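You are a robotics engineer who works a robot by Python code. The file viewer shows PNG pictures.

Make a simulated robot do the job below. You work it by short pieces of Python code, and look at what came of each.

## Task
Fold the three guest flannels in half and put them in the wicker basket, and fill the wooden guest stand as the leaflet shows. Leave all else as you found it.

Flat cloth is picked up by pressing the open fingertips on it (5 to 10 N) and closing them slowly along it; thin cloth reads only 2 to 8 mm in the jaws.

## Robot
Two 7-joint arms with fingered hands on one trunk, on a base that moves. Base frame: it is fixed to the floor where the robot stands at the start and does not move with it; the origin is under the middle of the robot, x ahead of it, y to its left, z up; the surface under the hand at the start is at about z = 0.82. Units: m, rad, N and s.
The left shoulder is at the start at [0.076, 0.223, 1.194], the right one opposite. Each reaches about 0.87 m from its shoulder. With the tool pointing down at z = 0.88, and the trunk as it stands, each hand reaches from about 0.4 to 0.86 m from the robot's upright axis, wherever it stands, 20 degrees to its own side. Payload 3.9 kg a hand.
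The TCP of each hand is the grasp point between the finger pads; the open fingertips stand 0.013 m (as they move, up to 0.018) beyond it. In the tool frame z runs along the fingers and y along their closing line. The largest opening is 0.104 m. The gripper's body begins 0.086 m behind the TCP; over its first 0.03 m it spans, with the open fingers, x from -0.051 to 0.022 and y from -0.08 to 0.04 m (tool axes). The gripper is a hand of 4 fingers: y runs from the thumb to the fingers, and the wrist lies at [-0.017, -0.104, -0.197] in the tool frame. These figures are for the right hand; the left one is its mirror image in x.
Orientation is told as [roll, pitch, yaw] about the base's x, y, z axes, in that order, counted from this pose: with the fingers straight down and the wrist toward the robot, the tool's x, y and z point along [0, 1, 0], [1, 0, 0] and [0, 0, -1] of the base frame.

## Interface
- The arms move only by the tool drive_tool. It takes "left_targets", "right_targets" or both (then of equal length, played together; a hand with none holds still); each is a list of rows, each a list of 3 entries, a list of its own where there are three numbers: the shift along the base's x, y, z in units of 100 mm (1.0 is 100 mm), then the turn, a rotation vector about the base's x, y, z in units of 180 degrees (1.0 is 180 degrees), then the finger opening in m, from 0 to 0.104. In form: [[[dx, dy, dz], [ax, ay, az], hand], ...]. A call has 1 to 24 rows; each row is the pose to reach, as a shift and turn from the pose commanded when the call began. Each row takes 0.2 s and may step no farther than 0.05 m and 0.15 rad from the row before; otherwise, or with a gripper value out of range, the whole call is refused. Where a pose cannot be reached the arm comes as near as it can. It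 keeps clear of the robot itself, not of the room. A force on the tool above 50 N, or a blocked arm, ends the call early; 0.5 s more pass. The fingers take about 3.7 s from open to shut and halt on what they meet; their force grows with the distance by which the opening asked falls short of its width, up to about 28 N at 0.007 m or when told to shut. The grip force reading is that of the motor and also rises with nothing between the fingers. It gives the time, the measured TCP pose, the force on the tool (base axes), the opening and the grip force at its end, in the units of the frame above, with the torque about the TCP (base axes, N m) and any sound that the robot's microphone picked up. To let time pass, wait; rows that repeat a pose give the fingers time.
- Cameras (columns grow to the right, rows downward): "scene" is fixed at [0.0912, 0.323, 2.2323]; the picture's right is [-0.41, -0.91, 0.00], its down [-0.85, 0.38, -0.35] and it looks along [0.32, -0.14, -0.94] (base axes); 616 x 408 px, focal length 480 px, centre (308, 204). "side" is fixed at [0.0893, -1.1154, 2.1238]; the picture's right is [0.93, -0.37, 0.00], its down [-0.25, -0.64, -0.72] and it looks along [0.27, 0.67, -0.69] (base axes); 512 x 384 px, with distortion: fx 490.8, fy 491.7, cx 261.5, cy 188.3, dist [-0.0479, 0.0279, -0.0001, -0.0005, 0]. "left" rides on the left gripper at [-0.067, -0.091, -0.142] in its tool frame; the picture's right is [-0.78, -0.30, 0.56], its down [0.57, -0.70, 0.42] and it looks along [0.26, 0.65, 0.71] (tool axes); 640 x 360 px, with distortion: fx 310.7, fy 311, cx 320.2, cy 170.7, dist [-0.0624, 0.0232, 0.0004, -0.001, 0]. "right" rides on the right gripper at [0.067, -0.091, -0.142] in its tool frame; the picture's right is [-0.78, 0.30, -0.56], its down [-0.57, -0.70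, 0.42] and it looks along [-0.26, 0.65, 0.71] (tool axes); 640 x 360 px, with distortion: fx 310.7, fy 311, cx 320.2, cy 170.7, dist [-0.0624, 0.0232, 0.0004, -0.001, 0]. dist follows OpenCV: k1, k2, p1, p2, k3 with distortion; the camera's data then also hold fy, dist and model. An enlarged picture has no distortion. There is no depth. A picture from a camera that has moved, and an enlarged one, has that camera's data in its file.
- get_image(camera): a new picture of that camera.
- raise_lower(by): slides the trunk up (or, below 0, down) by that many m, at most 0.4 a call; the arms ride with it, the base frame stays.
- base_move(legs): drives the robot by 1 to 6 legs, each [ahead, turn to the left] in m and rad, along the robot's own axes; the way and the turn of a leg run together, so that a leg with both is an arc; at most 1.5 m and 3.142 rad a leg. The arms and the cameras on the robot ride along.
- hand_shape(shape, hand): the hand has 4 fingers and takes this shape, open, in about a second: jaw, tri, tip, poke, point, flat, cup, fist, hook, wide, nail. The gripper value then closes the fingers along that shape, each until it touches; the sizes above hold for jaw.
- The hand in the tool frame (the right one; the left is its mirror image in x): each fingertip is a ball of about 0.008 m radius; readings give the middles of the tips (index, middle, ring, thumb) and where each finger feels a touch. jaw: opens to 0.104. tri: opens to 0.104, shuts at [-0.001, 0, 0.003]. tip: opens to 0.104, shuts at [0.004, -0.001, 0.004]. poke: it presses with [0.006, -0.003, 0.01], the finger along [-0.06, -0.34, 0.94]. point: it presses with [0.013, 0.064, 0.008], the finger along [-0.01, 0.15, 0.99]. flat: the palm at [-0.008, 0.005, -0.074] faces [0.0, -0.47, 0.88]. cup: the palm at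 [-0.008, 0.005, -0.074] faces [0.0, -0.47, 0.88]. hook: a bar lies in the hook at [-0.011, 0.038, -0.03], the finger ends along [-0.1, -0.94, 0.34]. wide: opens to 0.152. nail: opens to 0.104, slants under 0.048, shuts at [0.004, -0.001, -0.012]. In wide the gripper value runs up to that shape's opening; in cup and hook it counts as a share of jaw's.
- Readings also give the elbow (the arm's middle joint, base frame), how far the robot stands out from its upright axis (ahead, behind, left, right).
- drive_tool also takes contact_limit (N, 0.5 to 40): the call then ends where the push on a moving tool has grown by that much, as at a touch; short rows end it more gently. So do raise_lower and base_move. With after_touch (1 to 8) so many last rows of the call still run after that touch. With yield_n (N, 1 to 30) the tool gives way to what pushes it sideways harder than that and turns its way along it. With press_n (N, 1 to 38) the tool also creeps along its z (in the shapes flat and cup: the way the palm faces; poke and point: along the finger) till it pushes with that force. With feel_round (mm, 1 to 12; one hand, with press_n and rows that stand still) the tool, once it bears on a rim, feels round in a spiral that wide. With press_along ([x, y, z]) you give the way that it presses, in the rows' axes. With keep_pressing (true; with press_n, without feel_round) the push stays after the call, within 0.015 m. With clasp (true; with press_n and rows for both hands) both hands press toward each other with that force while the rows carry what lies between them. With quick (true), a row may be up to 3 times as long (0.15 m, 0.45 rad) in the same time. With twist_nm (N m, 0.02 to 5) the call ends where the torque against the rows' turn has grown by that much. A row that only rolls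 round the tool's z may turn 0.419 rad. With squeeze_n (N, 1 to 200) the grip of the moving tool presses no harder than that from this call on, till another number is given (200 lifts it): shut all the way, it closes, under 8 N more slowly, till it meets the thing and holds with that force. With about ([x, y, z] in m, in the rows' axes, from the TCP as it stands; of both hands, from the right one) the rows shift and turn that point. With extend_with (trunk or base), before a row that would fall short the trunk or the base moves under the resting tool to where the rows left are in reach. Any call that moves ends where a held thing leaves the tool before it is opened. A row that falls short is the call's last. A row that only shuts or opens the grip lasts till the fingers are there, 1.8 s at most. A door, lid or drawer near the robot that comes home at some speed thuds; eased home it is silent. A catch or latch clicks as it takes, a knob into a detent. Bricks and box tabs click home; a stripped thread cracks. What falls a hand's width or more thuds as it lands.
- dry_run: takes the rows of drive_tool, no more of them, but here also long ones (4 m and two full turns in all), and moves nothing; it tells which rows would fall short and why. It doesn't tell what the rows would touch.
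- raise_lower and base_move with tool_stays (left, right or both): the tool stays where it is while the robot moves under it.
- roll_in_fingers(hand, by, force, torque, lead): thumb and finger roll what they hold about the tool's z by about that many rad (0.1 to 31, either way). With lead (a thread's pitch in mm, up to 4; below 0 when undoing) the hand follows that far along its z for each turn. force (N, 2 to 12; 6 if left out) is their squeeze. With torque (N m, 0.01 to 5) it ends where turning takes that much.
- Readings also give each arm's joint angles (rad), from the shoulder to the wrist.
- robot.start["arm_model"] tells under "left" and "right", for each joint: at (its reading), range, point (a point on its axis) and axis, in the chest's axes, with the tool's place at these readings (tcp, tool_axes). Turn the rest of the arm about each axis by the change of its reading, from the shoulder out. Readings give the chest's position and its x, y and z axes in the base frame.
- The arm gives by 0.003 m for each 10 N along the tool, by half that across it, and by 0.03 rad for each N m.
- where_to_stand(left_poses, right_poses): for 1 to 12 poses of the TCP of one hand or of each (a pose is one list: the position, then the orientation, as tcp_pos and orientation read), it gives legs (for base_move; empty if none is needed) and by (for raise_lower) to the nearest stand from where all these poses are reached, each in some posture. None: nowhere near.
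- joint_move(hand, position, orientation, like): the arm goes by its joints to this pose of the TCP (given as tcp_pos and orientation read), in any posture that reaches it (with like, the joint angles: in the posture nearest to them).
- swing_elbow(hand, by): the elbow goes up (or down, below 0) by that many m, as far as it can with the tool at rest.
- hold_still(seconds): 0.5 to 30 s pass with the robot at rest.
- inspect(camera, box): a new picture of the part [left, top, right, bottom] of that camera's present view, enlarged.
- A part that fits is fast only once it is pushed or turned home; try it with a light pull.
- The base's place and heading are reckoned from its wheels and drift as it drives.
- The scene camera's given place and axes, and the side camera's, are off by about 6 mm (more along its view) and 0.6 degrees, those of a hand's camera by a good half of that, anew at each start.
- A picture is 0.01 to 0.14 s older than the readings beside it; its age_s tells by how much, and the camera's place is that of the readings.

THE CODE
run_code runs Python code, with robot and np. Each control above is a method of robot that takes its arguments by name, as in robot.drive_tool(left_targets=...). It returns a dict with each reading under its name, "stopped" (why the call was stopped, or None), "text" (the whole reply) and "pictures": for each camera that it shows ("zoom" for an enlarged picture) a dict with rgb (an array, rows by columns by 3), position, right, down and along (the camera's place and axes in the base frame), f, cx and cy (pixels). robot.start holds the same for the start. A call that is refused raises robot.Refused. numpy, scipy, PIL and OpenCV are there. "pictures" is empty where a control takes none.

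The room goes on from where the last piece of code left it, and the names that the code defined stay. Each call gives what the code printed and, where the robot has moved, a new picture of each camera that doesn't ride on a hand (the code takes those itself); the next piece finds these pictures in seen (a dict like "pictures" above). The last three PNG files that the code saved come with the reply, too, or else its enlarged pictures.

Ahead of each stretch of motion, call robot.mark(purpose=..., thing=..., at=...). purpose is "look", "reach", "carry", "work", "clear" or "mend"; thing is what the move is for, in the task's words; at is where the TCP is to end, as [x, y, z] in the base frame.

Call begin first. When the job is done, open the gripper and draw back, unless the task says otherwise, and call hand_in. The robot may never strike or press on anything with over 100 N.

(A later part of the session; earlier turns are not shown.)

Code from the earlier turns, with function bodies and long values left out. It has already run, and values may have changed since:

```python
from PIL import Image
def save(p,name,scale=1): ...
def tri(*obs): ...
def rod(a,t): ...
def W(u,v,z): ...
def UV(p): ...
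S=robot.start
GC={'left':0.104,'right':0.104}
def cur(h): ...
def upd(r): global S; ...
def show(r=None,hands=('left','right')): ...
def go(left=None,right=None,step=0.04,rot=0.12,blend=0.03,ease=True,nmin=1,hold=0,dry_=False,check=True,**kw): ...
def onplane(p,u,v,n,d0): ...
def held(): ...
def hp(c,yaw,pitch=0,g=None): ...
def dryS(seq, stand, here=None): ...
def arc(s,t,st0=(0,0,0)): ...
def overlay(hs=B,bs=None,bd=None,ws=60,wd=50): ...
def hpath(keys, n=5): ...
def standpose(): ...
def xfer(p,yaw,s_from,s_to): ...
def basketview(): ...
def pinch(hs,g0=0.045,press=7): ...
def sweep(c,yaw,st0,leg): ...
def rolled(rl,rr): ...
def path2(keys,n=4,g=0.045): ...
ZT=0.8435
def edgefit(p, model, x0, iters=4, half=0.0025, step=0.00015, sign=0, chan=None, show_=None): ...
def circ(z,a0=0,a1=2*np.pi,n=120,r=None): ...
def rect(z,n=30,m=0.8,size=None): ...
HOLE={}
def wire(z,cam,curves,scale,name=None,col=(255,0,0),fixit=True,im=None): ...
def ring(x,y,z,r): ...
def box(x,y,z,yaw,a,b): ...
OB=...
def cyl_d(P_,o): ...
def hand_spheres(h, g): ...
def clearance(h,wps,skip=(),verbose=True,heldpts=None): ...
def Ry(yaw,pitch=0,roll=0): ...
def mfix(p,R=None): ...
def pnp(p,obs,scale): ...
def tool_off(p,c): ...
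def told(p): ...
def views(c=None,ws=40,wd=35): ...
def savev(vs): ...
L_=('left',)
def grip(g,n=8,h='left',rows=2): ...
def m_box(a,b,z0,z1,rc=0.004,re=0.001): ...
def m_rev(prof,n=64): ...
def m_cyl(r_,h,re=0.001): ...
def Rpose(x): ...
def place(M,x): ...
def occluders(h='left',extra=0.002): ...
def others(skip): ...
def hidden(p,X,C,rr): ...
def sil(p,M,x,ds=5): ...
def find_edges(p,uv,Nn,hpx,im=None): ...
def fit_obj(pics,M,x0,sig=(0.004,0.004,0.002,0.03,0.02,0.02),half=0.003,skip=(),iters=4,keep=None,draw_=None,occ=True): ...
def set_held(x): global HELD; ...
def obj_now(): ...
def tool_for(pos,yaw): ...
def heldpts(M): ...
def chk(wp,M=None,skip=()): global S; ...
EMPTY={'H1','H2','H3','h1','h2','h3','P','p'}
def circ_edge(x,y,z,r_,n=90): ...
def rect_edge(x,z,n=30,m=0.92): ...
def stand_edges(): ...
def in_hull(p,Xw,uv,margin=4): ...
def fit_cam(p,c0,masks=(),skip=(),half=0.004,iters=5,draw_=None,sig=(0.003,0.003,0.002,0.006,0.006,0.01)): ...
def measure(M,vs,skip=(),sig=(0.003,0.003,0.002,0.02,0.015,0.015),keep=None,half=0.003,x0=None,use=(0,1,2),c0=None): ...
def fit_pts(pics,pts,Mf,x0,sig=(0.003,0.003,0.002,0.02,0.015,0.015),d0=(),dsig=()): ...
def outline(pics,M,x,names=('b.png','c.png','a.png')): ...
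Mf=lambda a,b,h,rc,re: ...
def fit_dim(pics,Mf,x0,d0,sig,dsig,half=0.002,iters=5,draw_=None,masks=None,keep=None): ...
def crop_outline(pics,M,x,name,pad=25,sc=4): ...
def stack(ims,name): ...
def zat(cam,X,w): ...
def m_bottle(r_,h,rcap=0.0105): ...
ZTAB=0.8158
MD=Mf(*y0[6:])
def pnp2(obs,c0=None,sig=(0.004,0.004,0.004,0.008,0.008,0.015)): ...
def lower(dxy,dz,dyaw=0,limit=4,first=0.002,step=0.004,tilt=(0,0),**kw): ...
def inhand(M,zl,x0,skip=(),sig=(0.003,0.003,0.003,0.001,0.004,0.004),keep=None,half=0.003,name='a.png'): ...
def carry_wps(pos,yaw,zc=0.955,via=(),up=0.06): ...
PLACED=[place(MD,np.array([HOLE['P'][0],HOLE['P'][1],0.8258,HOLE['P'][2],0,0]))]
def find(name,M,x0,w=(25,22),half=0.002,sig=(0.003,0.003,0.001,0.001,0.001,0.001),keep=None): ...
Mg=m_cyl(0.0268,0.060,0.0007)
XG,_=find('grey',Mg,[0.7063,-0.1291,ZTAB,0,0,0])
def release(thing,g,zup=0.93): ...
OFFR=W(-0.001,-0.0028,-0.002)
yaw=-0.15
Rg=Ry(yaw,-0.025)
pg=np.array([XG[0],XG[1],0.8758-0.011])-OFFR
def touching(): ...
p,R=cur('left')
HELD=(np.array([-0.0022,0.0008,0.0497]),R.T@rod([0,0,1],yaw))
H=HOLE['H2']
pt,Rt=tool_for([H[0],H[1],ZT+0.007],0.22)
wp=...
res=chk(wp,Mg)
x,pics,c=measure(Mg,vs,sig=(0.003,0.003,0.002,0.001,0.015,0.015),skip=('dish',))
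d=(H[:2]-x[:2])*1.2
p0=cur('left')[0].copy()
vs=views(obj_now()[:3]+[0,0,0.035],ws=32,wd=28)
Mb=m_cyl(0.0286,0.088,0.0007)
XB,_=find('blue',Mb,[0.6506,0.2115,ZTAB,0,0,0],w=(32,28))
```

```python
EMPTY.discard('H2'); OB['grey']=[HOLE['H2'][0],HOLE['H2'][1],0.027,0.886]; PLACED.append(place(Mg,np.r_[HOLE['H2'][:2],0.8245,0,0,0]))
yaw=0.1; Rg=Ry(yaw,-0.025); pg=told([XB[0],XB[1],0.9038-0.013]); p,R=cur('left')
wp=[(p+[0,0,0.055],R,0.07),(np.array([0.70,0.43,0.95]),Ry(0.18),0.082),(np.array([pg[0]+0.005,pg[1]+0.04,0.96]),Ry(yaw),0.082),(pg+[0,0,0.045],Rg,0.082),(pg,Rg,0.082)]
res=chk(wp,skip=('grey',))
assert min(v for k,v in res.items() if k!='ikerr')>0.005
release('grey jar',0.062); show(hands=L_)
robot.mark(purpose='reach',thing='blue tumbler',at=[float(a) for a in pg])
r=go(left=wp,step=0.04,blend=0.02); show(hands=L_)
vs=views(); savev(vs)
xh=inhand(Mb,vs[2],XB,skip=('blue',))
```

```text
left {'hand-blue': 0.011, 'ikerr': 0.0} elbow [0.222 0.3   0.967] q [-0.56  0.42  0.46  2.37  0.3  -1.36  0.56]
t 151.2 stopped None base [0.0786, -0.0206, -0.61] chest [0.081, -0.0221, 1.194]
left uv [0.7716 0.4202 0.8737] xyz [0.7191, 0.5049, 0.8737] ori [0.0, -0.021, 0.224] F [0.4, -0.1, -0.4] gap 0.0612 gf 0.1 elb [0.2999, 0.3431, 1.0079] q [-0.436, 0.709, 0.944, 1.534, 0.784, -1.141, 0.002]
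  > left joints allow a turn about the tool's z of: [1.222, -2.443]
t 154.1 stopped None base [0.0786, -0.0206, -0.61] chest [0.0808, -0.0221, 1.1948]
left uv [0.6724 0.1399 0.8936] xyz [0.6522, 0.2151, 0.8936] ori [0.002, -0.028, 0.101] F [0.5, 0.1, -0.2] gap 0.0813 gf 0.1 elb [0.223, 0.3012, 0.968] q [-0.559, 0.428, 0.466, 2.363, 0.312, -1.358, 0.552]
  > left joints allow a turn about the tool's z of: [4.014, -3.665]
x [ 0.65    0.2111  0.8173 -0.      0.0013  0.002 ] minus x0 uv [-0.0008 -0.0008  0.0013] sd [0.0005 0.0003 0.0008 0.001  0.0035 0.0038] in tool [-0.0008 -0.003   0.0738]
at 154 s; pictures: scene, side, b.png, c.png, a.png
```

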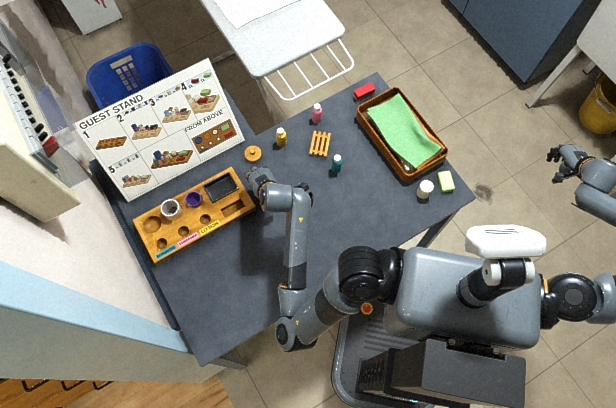

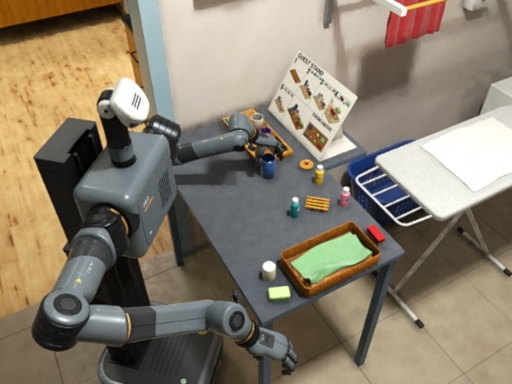

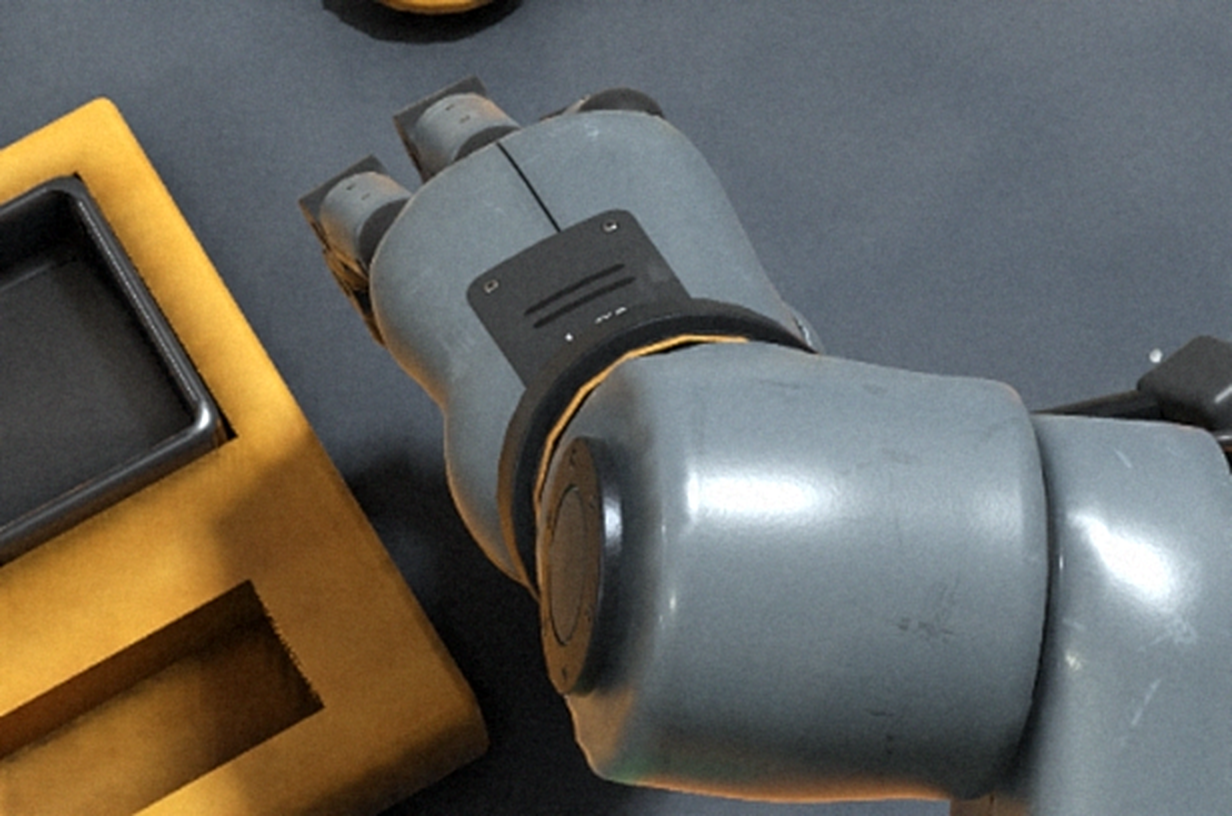

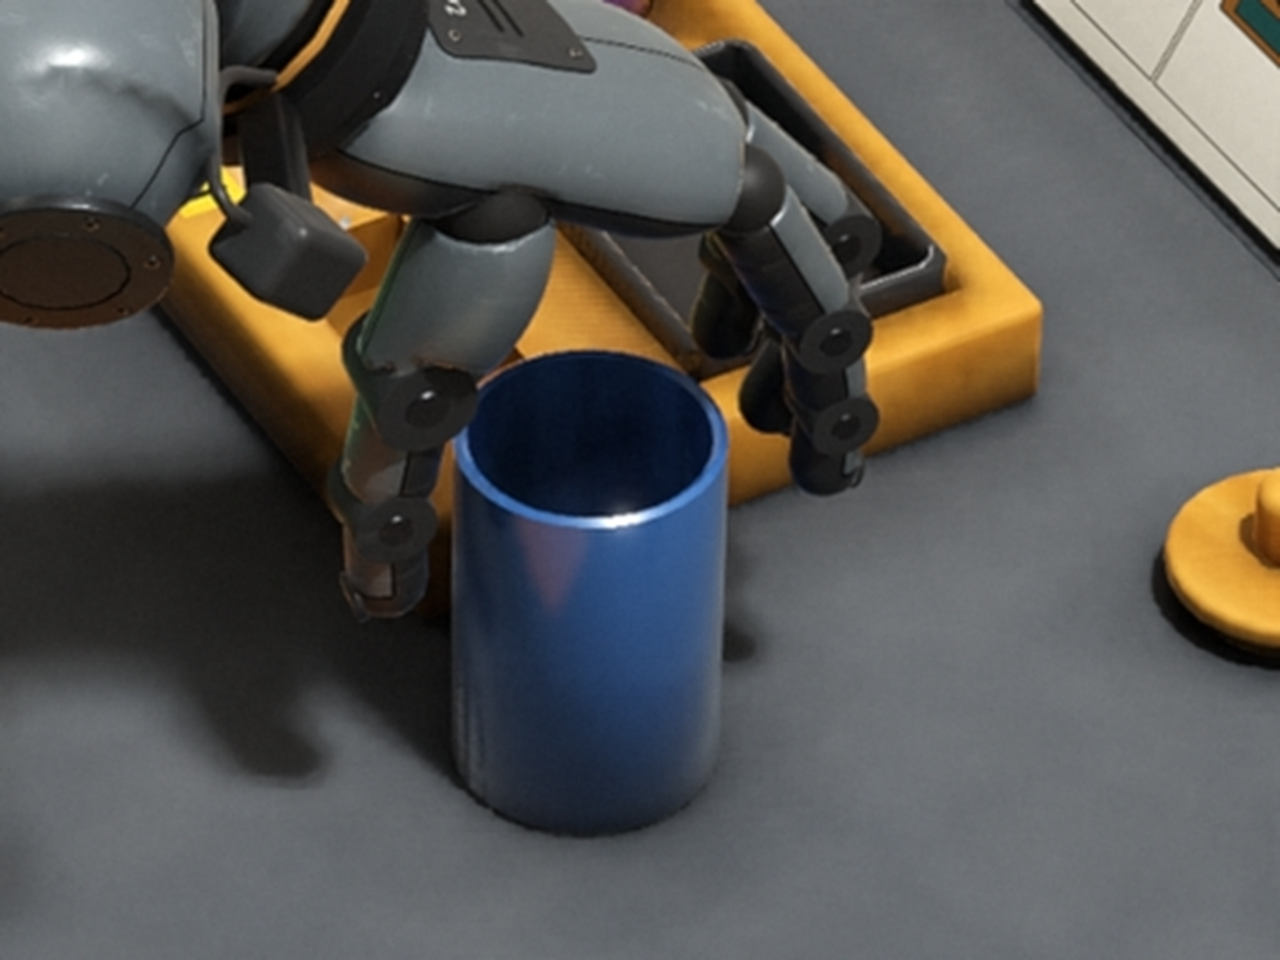

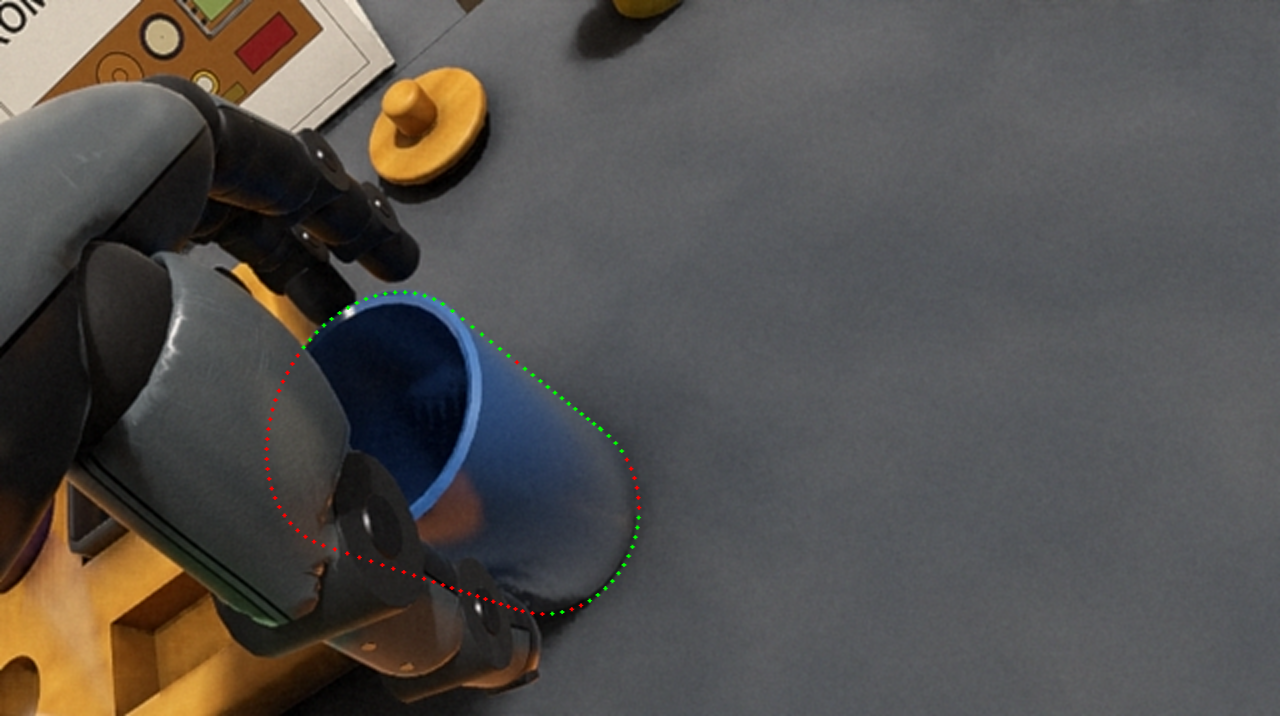

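```python
r=grip(0.044,8); show(hands=L_); print(S['left_fingertips'],touching())
assert touching()>=3 and S['left_gripper_force']>5
p,R=cur('left'); HELD=(np.array([-0.002,-0.002,0.0745]),R.T@rod([0,0,1],yaw)); print(obj_now().round(4))
del OB['blue']
H=HOLE['H1']; pt,Rt=tool_for([H[0],H[1],ZT+0.007],0.32); print(pt)
wp=[(p+[0,0,0.055],R),(np.array([0.655,0.28,0.975]),Ry(0.15,-0.025)),(np.array([0.68,0.52,0.985]),Ry(0.3,-0.025)),(pt+[0,0,0.045],Rt),(pt,Rt)]
res=chk(wp,Mb); assert min(v for k,v in res.items() if k!='ikerr')>0.008
robot.mark(purpose='carry',thing='blue tumbler',at=[float(pt[0]),float(pt[1]),float(pt[2]-0.025)])
r=go(left=wp,step=0.04,blend=0.02); show(hands=L_); print(S['left_fingertips'])
vs=views(obj_now()[:3]+[0,0,0.03],ws=32,wd=28)
x,pics,c=measure(Mb,vs,sig=(0.003,0.003,0.002,0.001,0.015,0.015),skip=('dish',))
print('to hole uv',UV(np.r_[H[:2]-x[:2],0]))
```

```text
t 156.5 stopped None base [0.0786, -0.0206, -0.61] chest [0.0808, -0.0221, 1.1948]
left uv [0.6721 0.1409 0.8938] xyz [0.6518, 0.2161, 0.8938] ori [0.0, -0.028, 0.101] F [-0.1, -0.3, -0.2] gap 0.05 gf 7.8 elb [0.2219, 0.3012, 0.9689] q [-0.562, 0.426, 0.469, 2.365, 0.316, -1.356, 0.55]
  > left_touch: [[-0.0084, 0.0264, 0.0041], [0.0092, 0.0276, 0.0039], -, [0.0017, -0.0286, 0.0039]]
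  > left joints allow a turn about the tool's z of: [4.014, -3.665]
[[-0.0101, 0.0319, 0.0035], [0.0105, 0.033, 0.0045], [0.0317, 0.0269, 0.0007], [0.0001, -0.0343, 0.003]] 3
[ 0.6507  0.2109  0.8168  0.1    -0.      0.    ]
[0.70914289 0.57853508 0.92752679]
left {'hand-wall': 0.024, 'arm-wall': 0.019, 'held-grey': 0.013, 'ikerr': 0.0} elbow [0.315 0.363 1.04 ] q [-0.45  0.84  1.07  1.38  0.84 -1.19 -0.03]
t 159.9 stopped None base [0.0786, -0.0206, -0.61] chest [0.0811, -0.0217, 1.1935]
left uv [0.7709 0.4948 0.9274] xyz [0.7099, 0.5789, 0.9274] ori [0.005, -0.03, 0.318] F [0.0, 0.2, -1.6] gap 0.05 gf 7.8 elb [0.3169, 0.3649, 1.043] q [-0.459, 0.855, 1.073, 1.365, 0.852, -1.189, -0.042]
  > left_touch: [[-0.0094, 0.0268, 0.0042], [0.0097, 0.028, 0.0045], -, [0.001, -0.0278, 0.0026]]
  > left joints allow a turn about the tool's z of: [0.873, -2.094]
[[-0.0101, 0.0319, 0.0035], [0.0105, 0.033, 0.0045], [0.0317, 0.0269, 0.0007], [0.0001, -0.0343, 0.003]]
cam [ 0.8 -3.9 -2.8] [-0.08 -0.1   0.62] (71, 0.02) tool off [-0.0004 -0.0033 -0.0028]
obj [0.7103 0.5755 0.85   0.3171 0.0051 0.002 ] minus expected uv [ 0.0012  0.0011 -0.0003] [ 0.     -0.0003  0.0023] sd [0.0002 0.0002 0.0003 0.001  0.0061 0.0049]
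to hole uv [-0.002  -0.0018  0.    ]
at 160 s; pictures: scene, side, b.png, c.png, a.png
```

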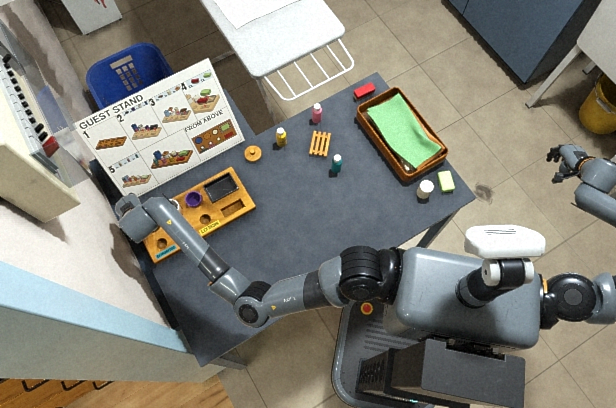

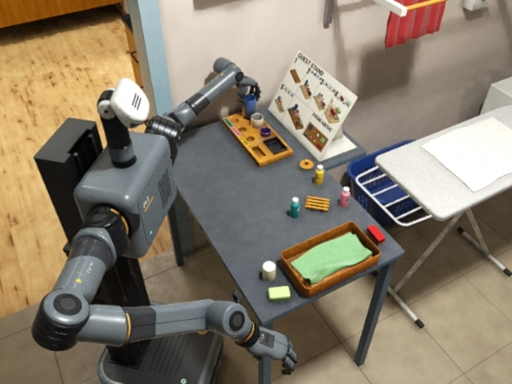

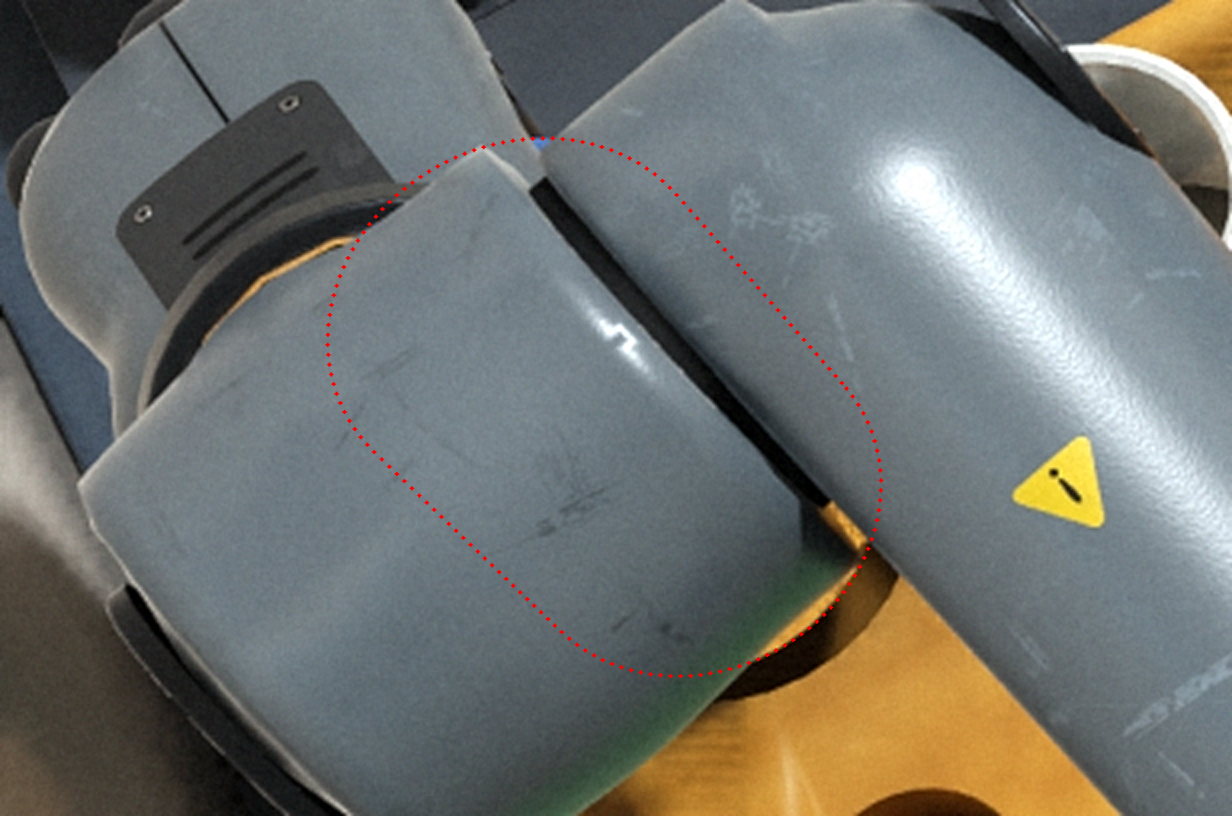

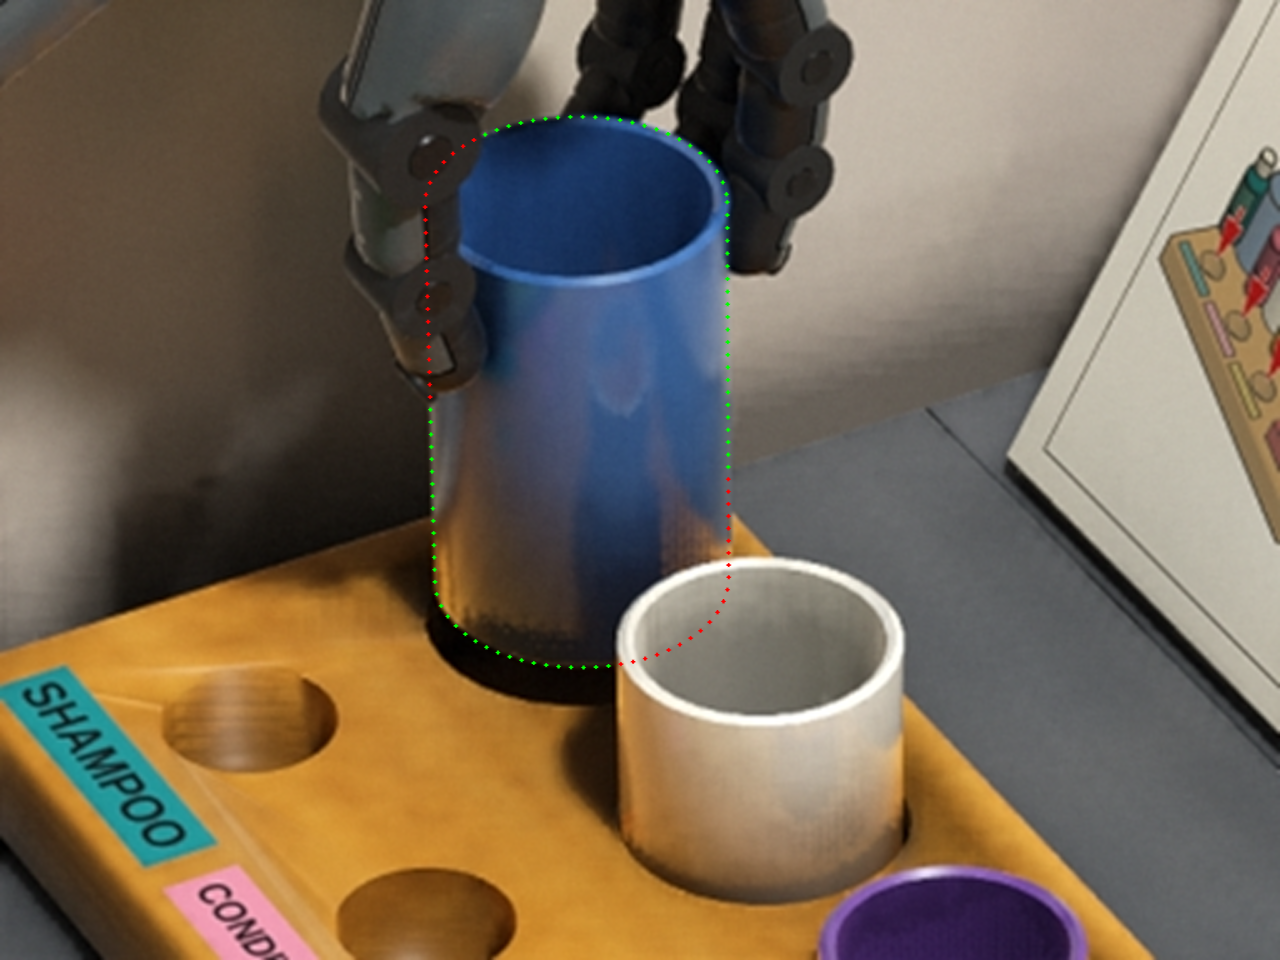

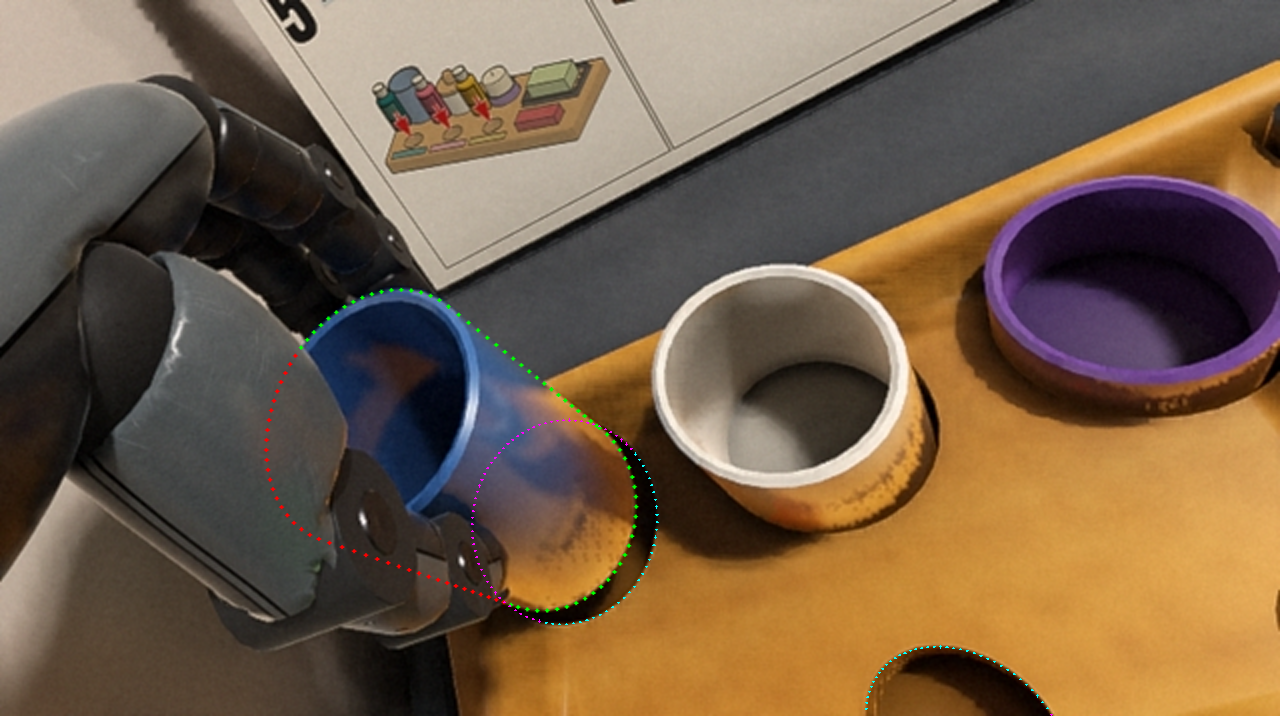

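```python
set_held(x); print(HELD[0].round(4))
d=(H[:2]-x[:2])*1.1; p0=cur('left')[0].copy()
r=lower(d,0.029,limit=4,first=0.003,step=0.004)
print('moved uv',UV(cur('left')[0]-p0),'obj',obj_now().round(4))
vs=views(obj_now()[:3]+[0,0,0.045],ws=32,wd=28); save(vs[2],'a.png',2)
zr1=zat('scene',[0.7555,-0.0137,0.825],25); zr2=zat('side',[0.7555,-0.0137,0.825],20); save(zr1,'b.png',2); save(zr2,'c.png',2.5)
```

```text
[-0.0012 -0.0007  0.0749]
went down 0.026
t 162.4 stopped stopped in row 9 (left hand): the force on the tool changed by as much as was asked; the commanded pose now lies on the row's line, as far along as the tool got base [0.0786, -0.0206, -0.61] chest [0.0807, -0.022, 1.1935]
left uv [0.7683 0.4923 0.9014] xyz [0.7076, 0.5761, 0.9014] ori [0.005, -0.032, 0.318] F [-0.1, 0.3, 0.4] gap 0.05 gf 8.1 elb [0.3141, 0.3591, 1.033] q [-0.449, 0.817, 1.045, 1.356, 0.834, -1.143, -0.052]
  > left_touch: [[-0.0089, 0.0271, 0.0043], [0.0093, 0.0279, 0.0038], -, [0.0014, -0.0282, 0.0033]]
  > left joints allow a turn about the tool's z of: [0.873, -2.094]
  > stopped in row 9 (left hand): the force on the tool changed by as much as was asked; the commanded pose now lies on the row's line, as far along as the tool got
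moved uv [-0.0026 -0.0025 -0.026 ] obj [7.081e-01 5.727e-01 8.240e-01 3.172e-01 5.700e-03 1.000e-04]
at 162 s; pictures: scene, side, a.png, b.png, c.png
```

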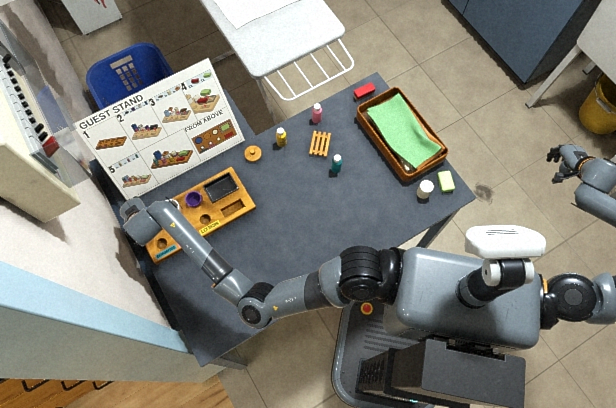

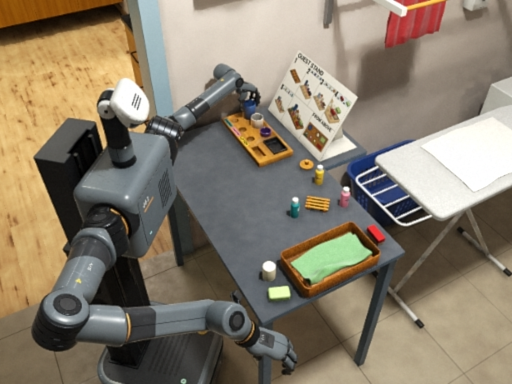

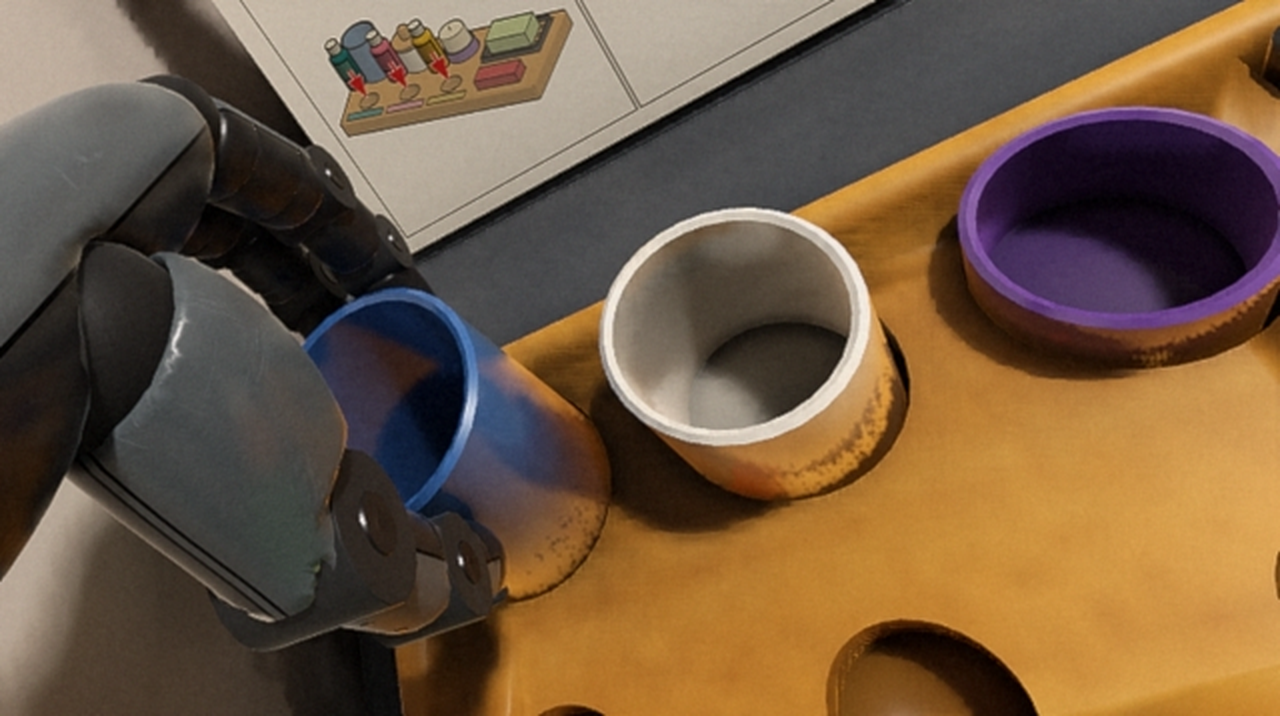

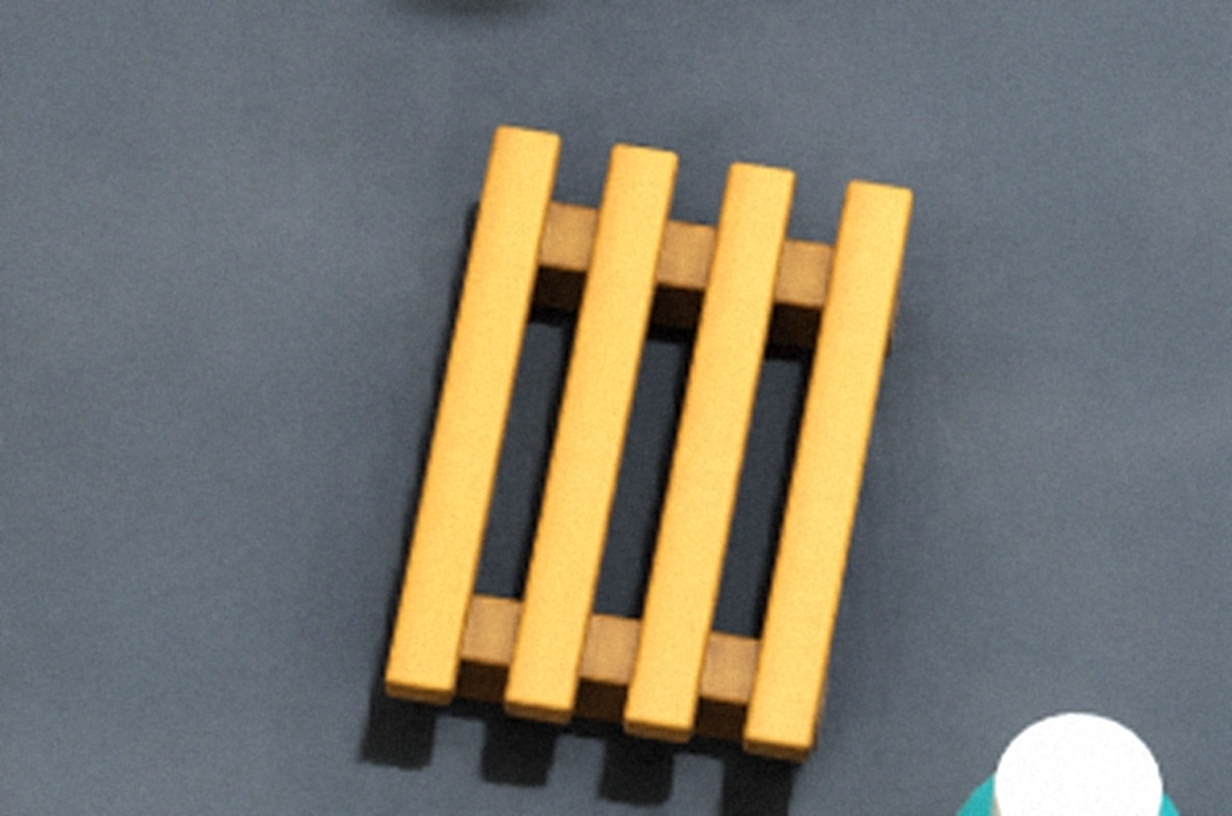

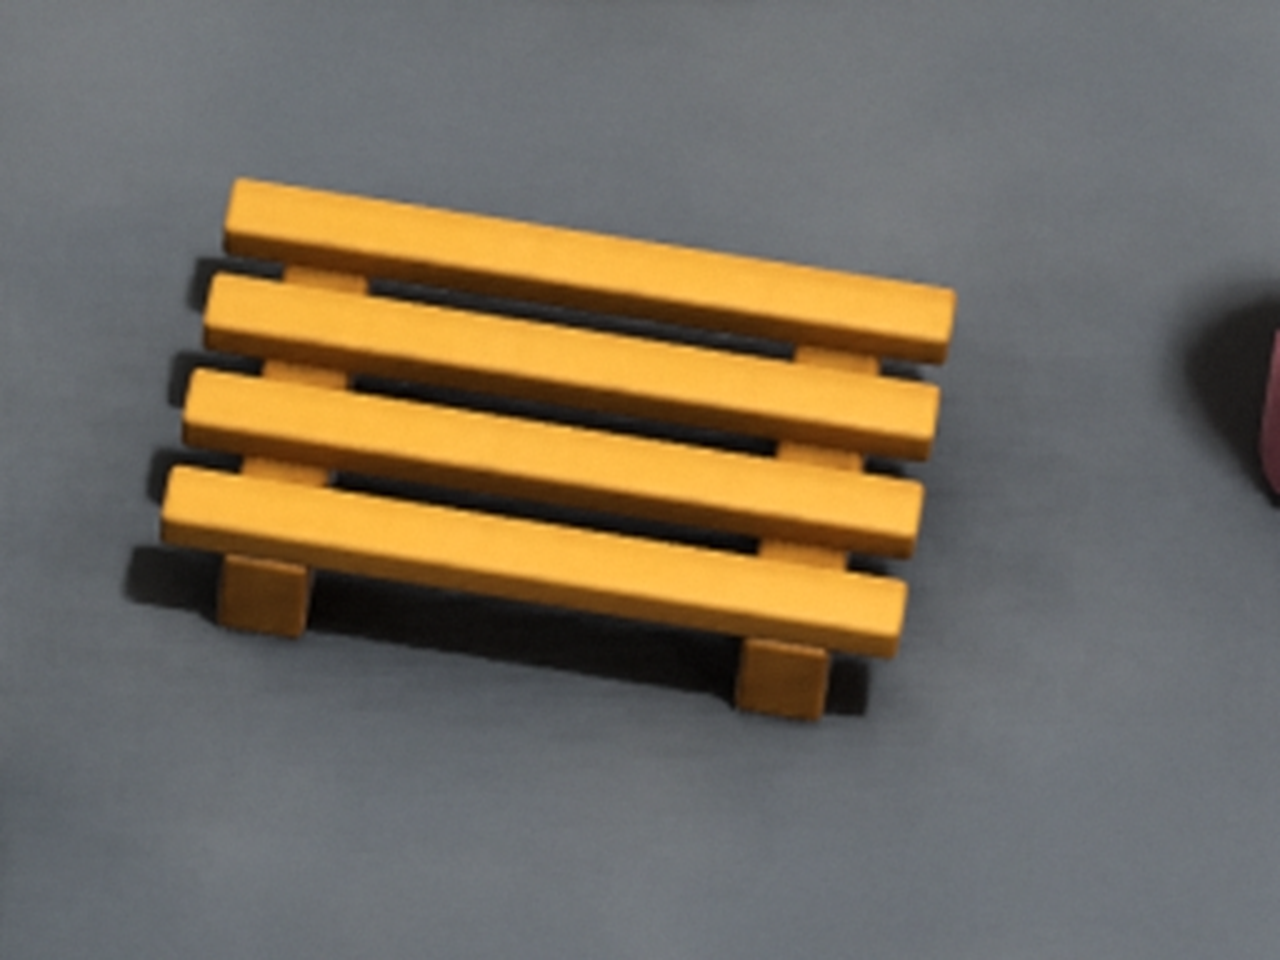

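```python
EMPTY.discard('H1'); OB['blue']=[HOLE['H1'][0],HOLE['H1'][1],0.0287,0.913]; PLACED.append(place(Mb,np.r_[HOLE['H1'][:2],0.824,0,0,0]))
print(MD.min(0),MD.max(0))
zd1=zat('scene',[0.7343,0.3386,0.85],24); zd2=zat('side',[0.7343,0.3386,0.85],19); save(zd1,'b.png',2); save(zd2,'c.png',2.5)
p,R=cur('left')
for yaw in (0.972,):
    Rg=Ry(yaw,-0.025); pg=told([0.7555,-0.0137,0.833])
    wp=[(p+[0,0,0.05],R,0.07),(np.array([0.70,0.47,0.965]),Ry(0.35),0.08),(np.array([pg[0]-0.01,pg[1]+0.05,0.955]),Ry(yaw-0.05),0.08),(pg+[0,0,0.07],Rg,0.08),(pg,Rg,0.08)]
    chk(wp,skip=('blue',)); go(left=wp,dry_=True)
```

```text
[-0.03345529 -0.04799335  0.        ] [0.03345529 0.04799335 0.02802729]
left {'hand-wall': 0.025, 'arm-wall': 0.022, 'ikerr': 0.0} elbow [0.508 0.209 1.053] q [ 0.51  0.96 -0.77  1.7   0.52 -1.87  2.21]
N 20 every row is in reach
at 162 s; pictures: scene, side, b.png, c.png
```

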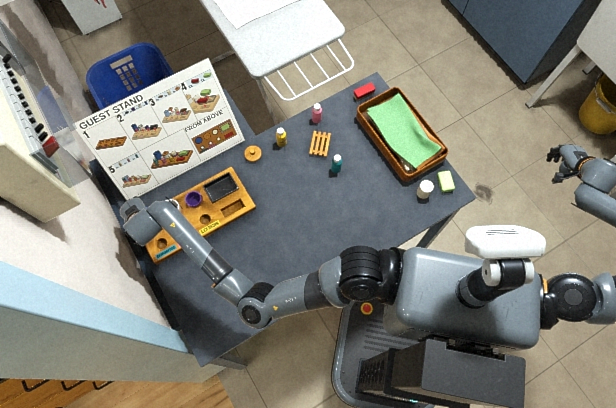

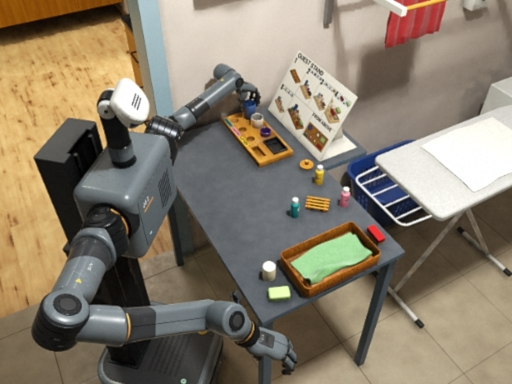

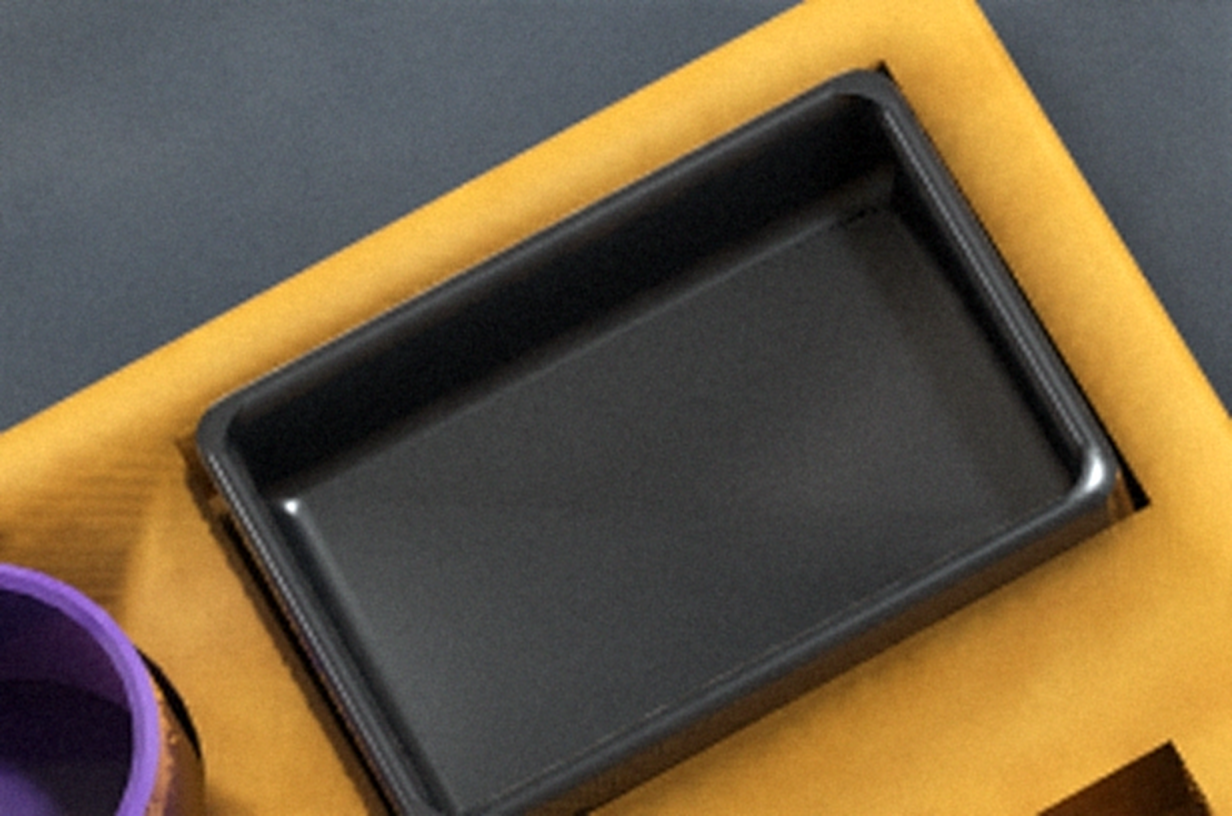

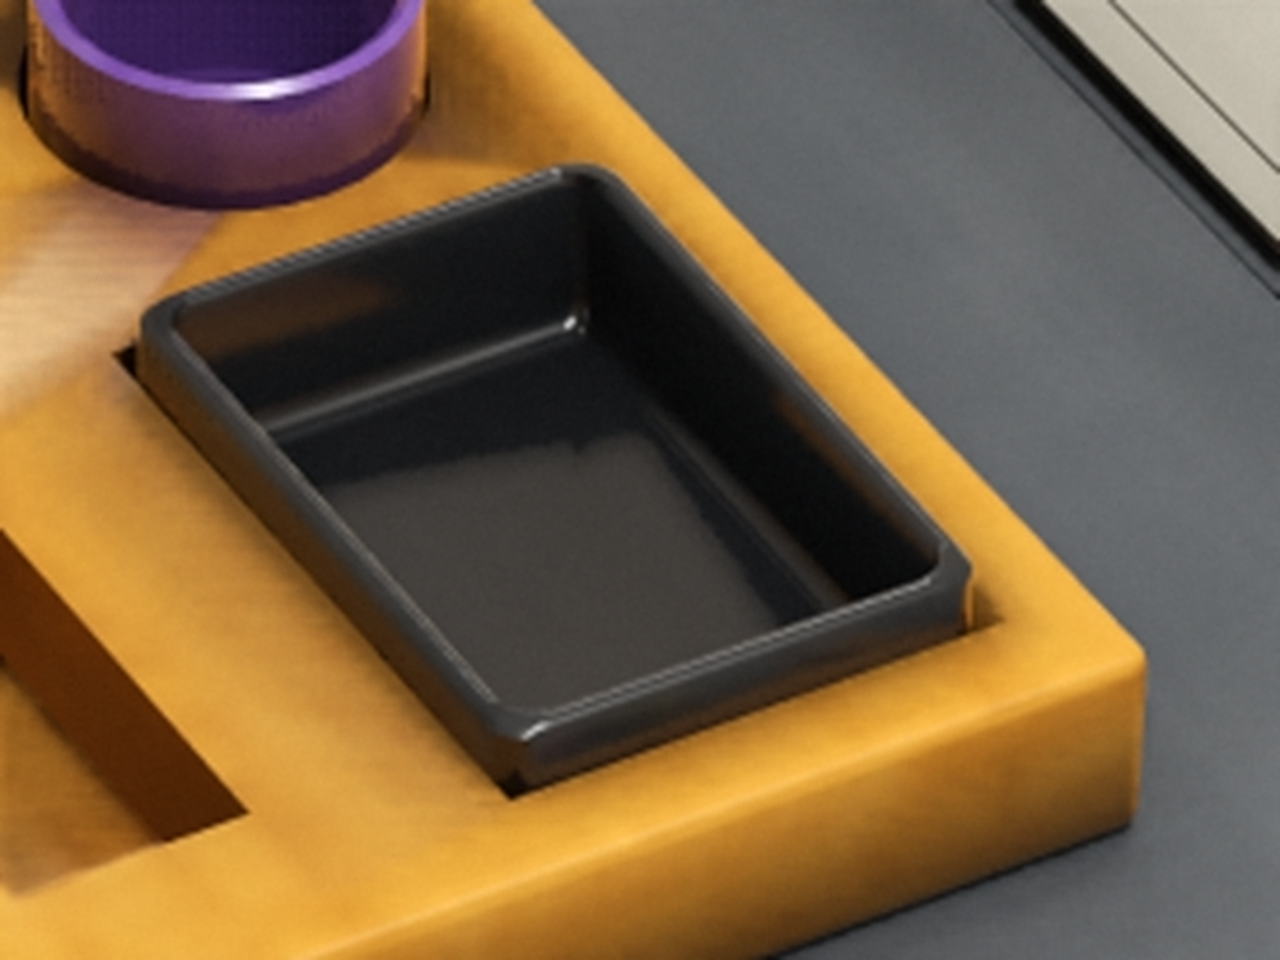

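```python
Pp_=HOLE['P']
xd,sd=fit_obj([zd1,zd2],MD,[Pp_[0],Pp_[1],0.8245,Pp_[2],0,0],sig=(0.001,0.001,0.002,0.01,0.005,0.005),half=0.0015,skip=('dish','purple'),keep=lambda I,Xw:(I[:,2]>0.02),draw_=['b.png','c.png'])
print(xd.round(4),sd.round(4),UV(np.r_[xd[:2]-Pp_[:2],0]))
def rrect(x,a,b,z): 
    return place(np.array([[a/2,b/2,z],[-a/2,b/2,z],[-a/2,-b/2,z],[a/2,-b/2,z]]),x)
for zz,nm,sc in((zd1,'b.png',2),(zd2,'c.png',2.5)):
    im=np.array(Image.open(nm)); wire(zz,None,[rrect(xd,0.059,0.088,0.028)],sc,nm,col=(255,255,0),fixit=False,im=im)
C=[tri((zr1,a[0]/2,a[1]/2),(zr2,b[0]/2.5,b[1]/2.5)) for a,b in[((497,125),(958,289)),((914,189),(900,636)),((811,748),(160,515)),((386,683),(236,177))]]
for c_ in C: print(c_[0].round(4),np.round(c_[1],4))
C=np.array([c_[0] for c_ in C]); print(C.mean(0),np.linalg.norm(np.roll(C,-1,0)-C,axis=1)); e=(C[0]+C[1]-C[2]-C[3]); print(np.arctan2(e[1],e[0]))
```

```text
[0.735  0.3377 0.8239 0.1207 0.0012 0.0014] [0.0002 0.0002 0.0003 0.0038 0.0045 0.0046] [ 0.0006 -0.0009  0.    ]
[ 0.8067 -0.0143  0.8316] [0.0001 0.0001]
[ 0.7749 -0.0614  0.8314] [0.0002 0.0002]
[ 0.7045 -0.0135  0.8322] [0.0002 0.0002]
[0.7366 0.0336 0.8316] [0. 0.]
[ 0.75569173 -0.01388691  0.8316838 ] [0.05684339 0.08511001 0.05693627 0.0848739 ]
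-0.5981775874423914
at 162 s; pictures: b.png, c.png
```

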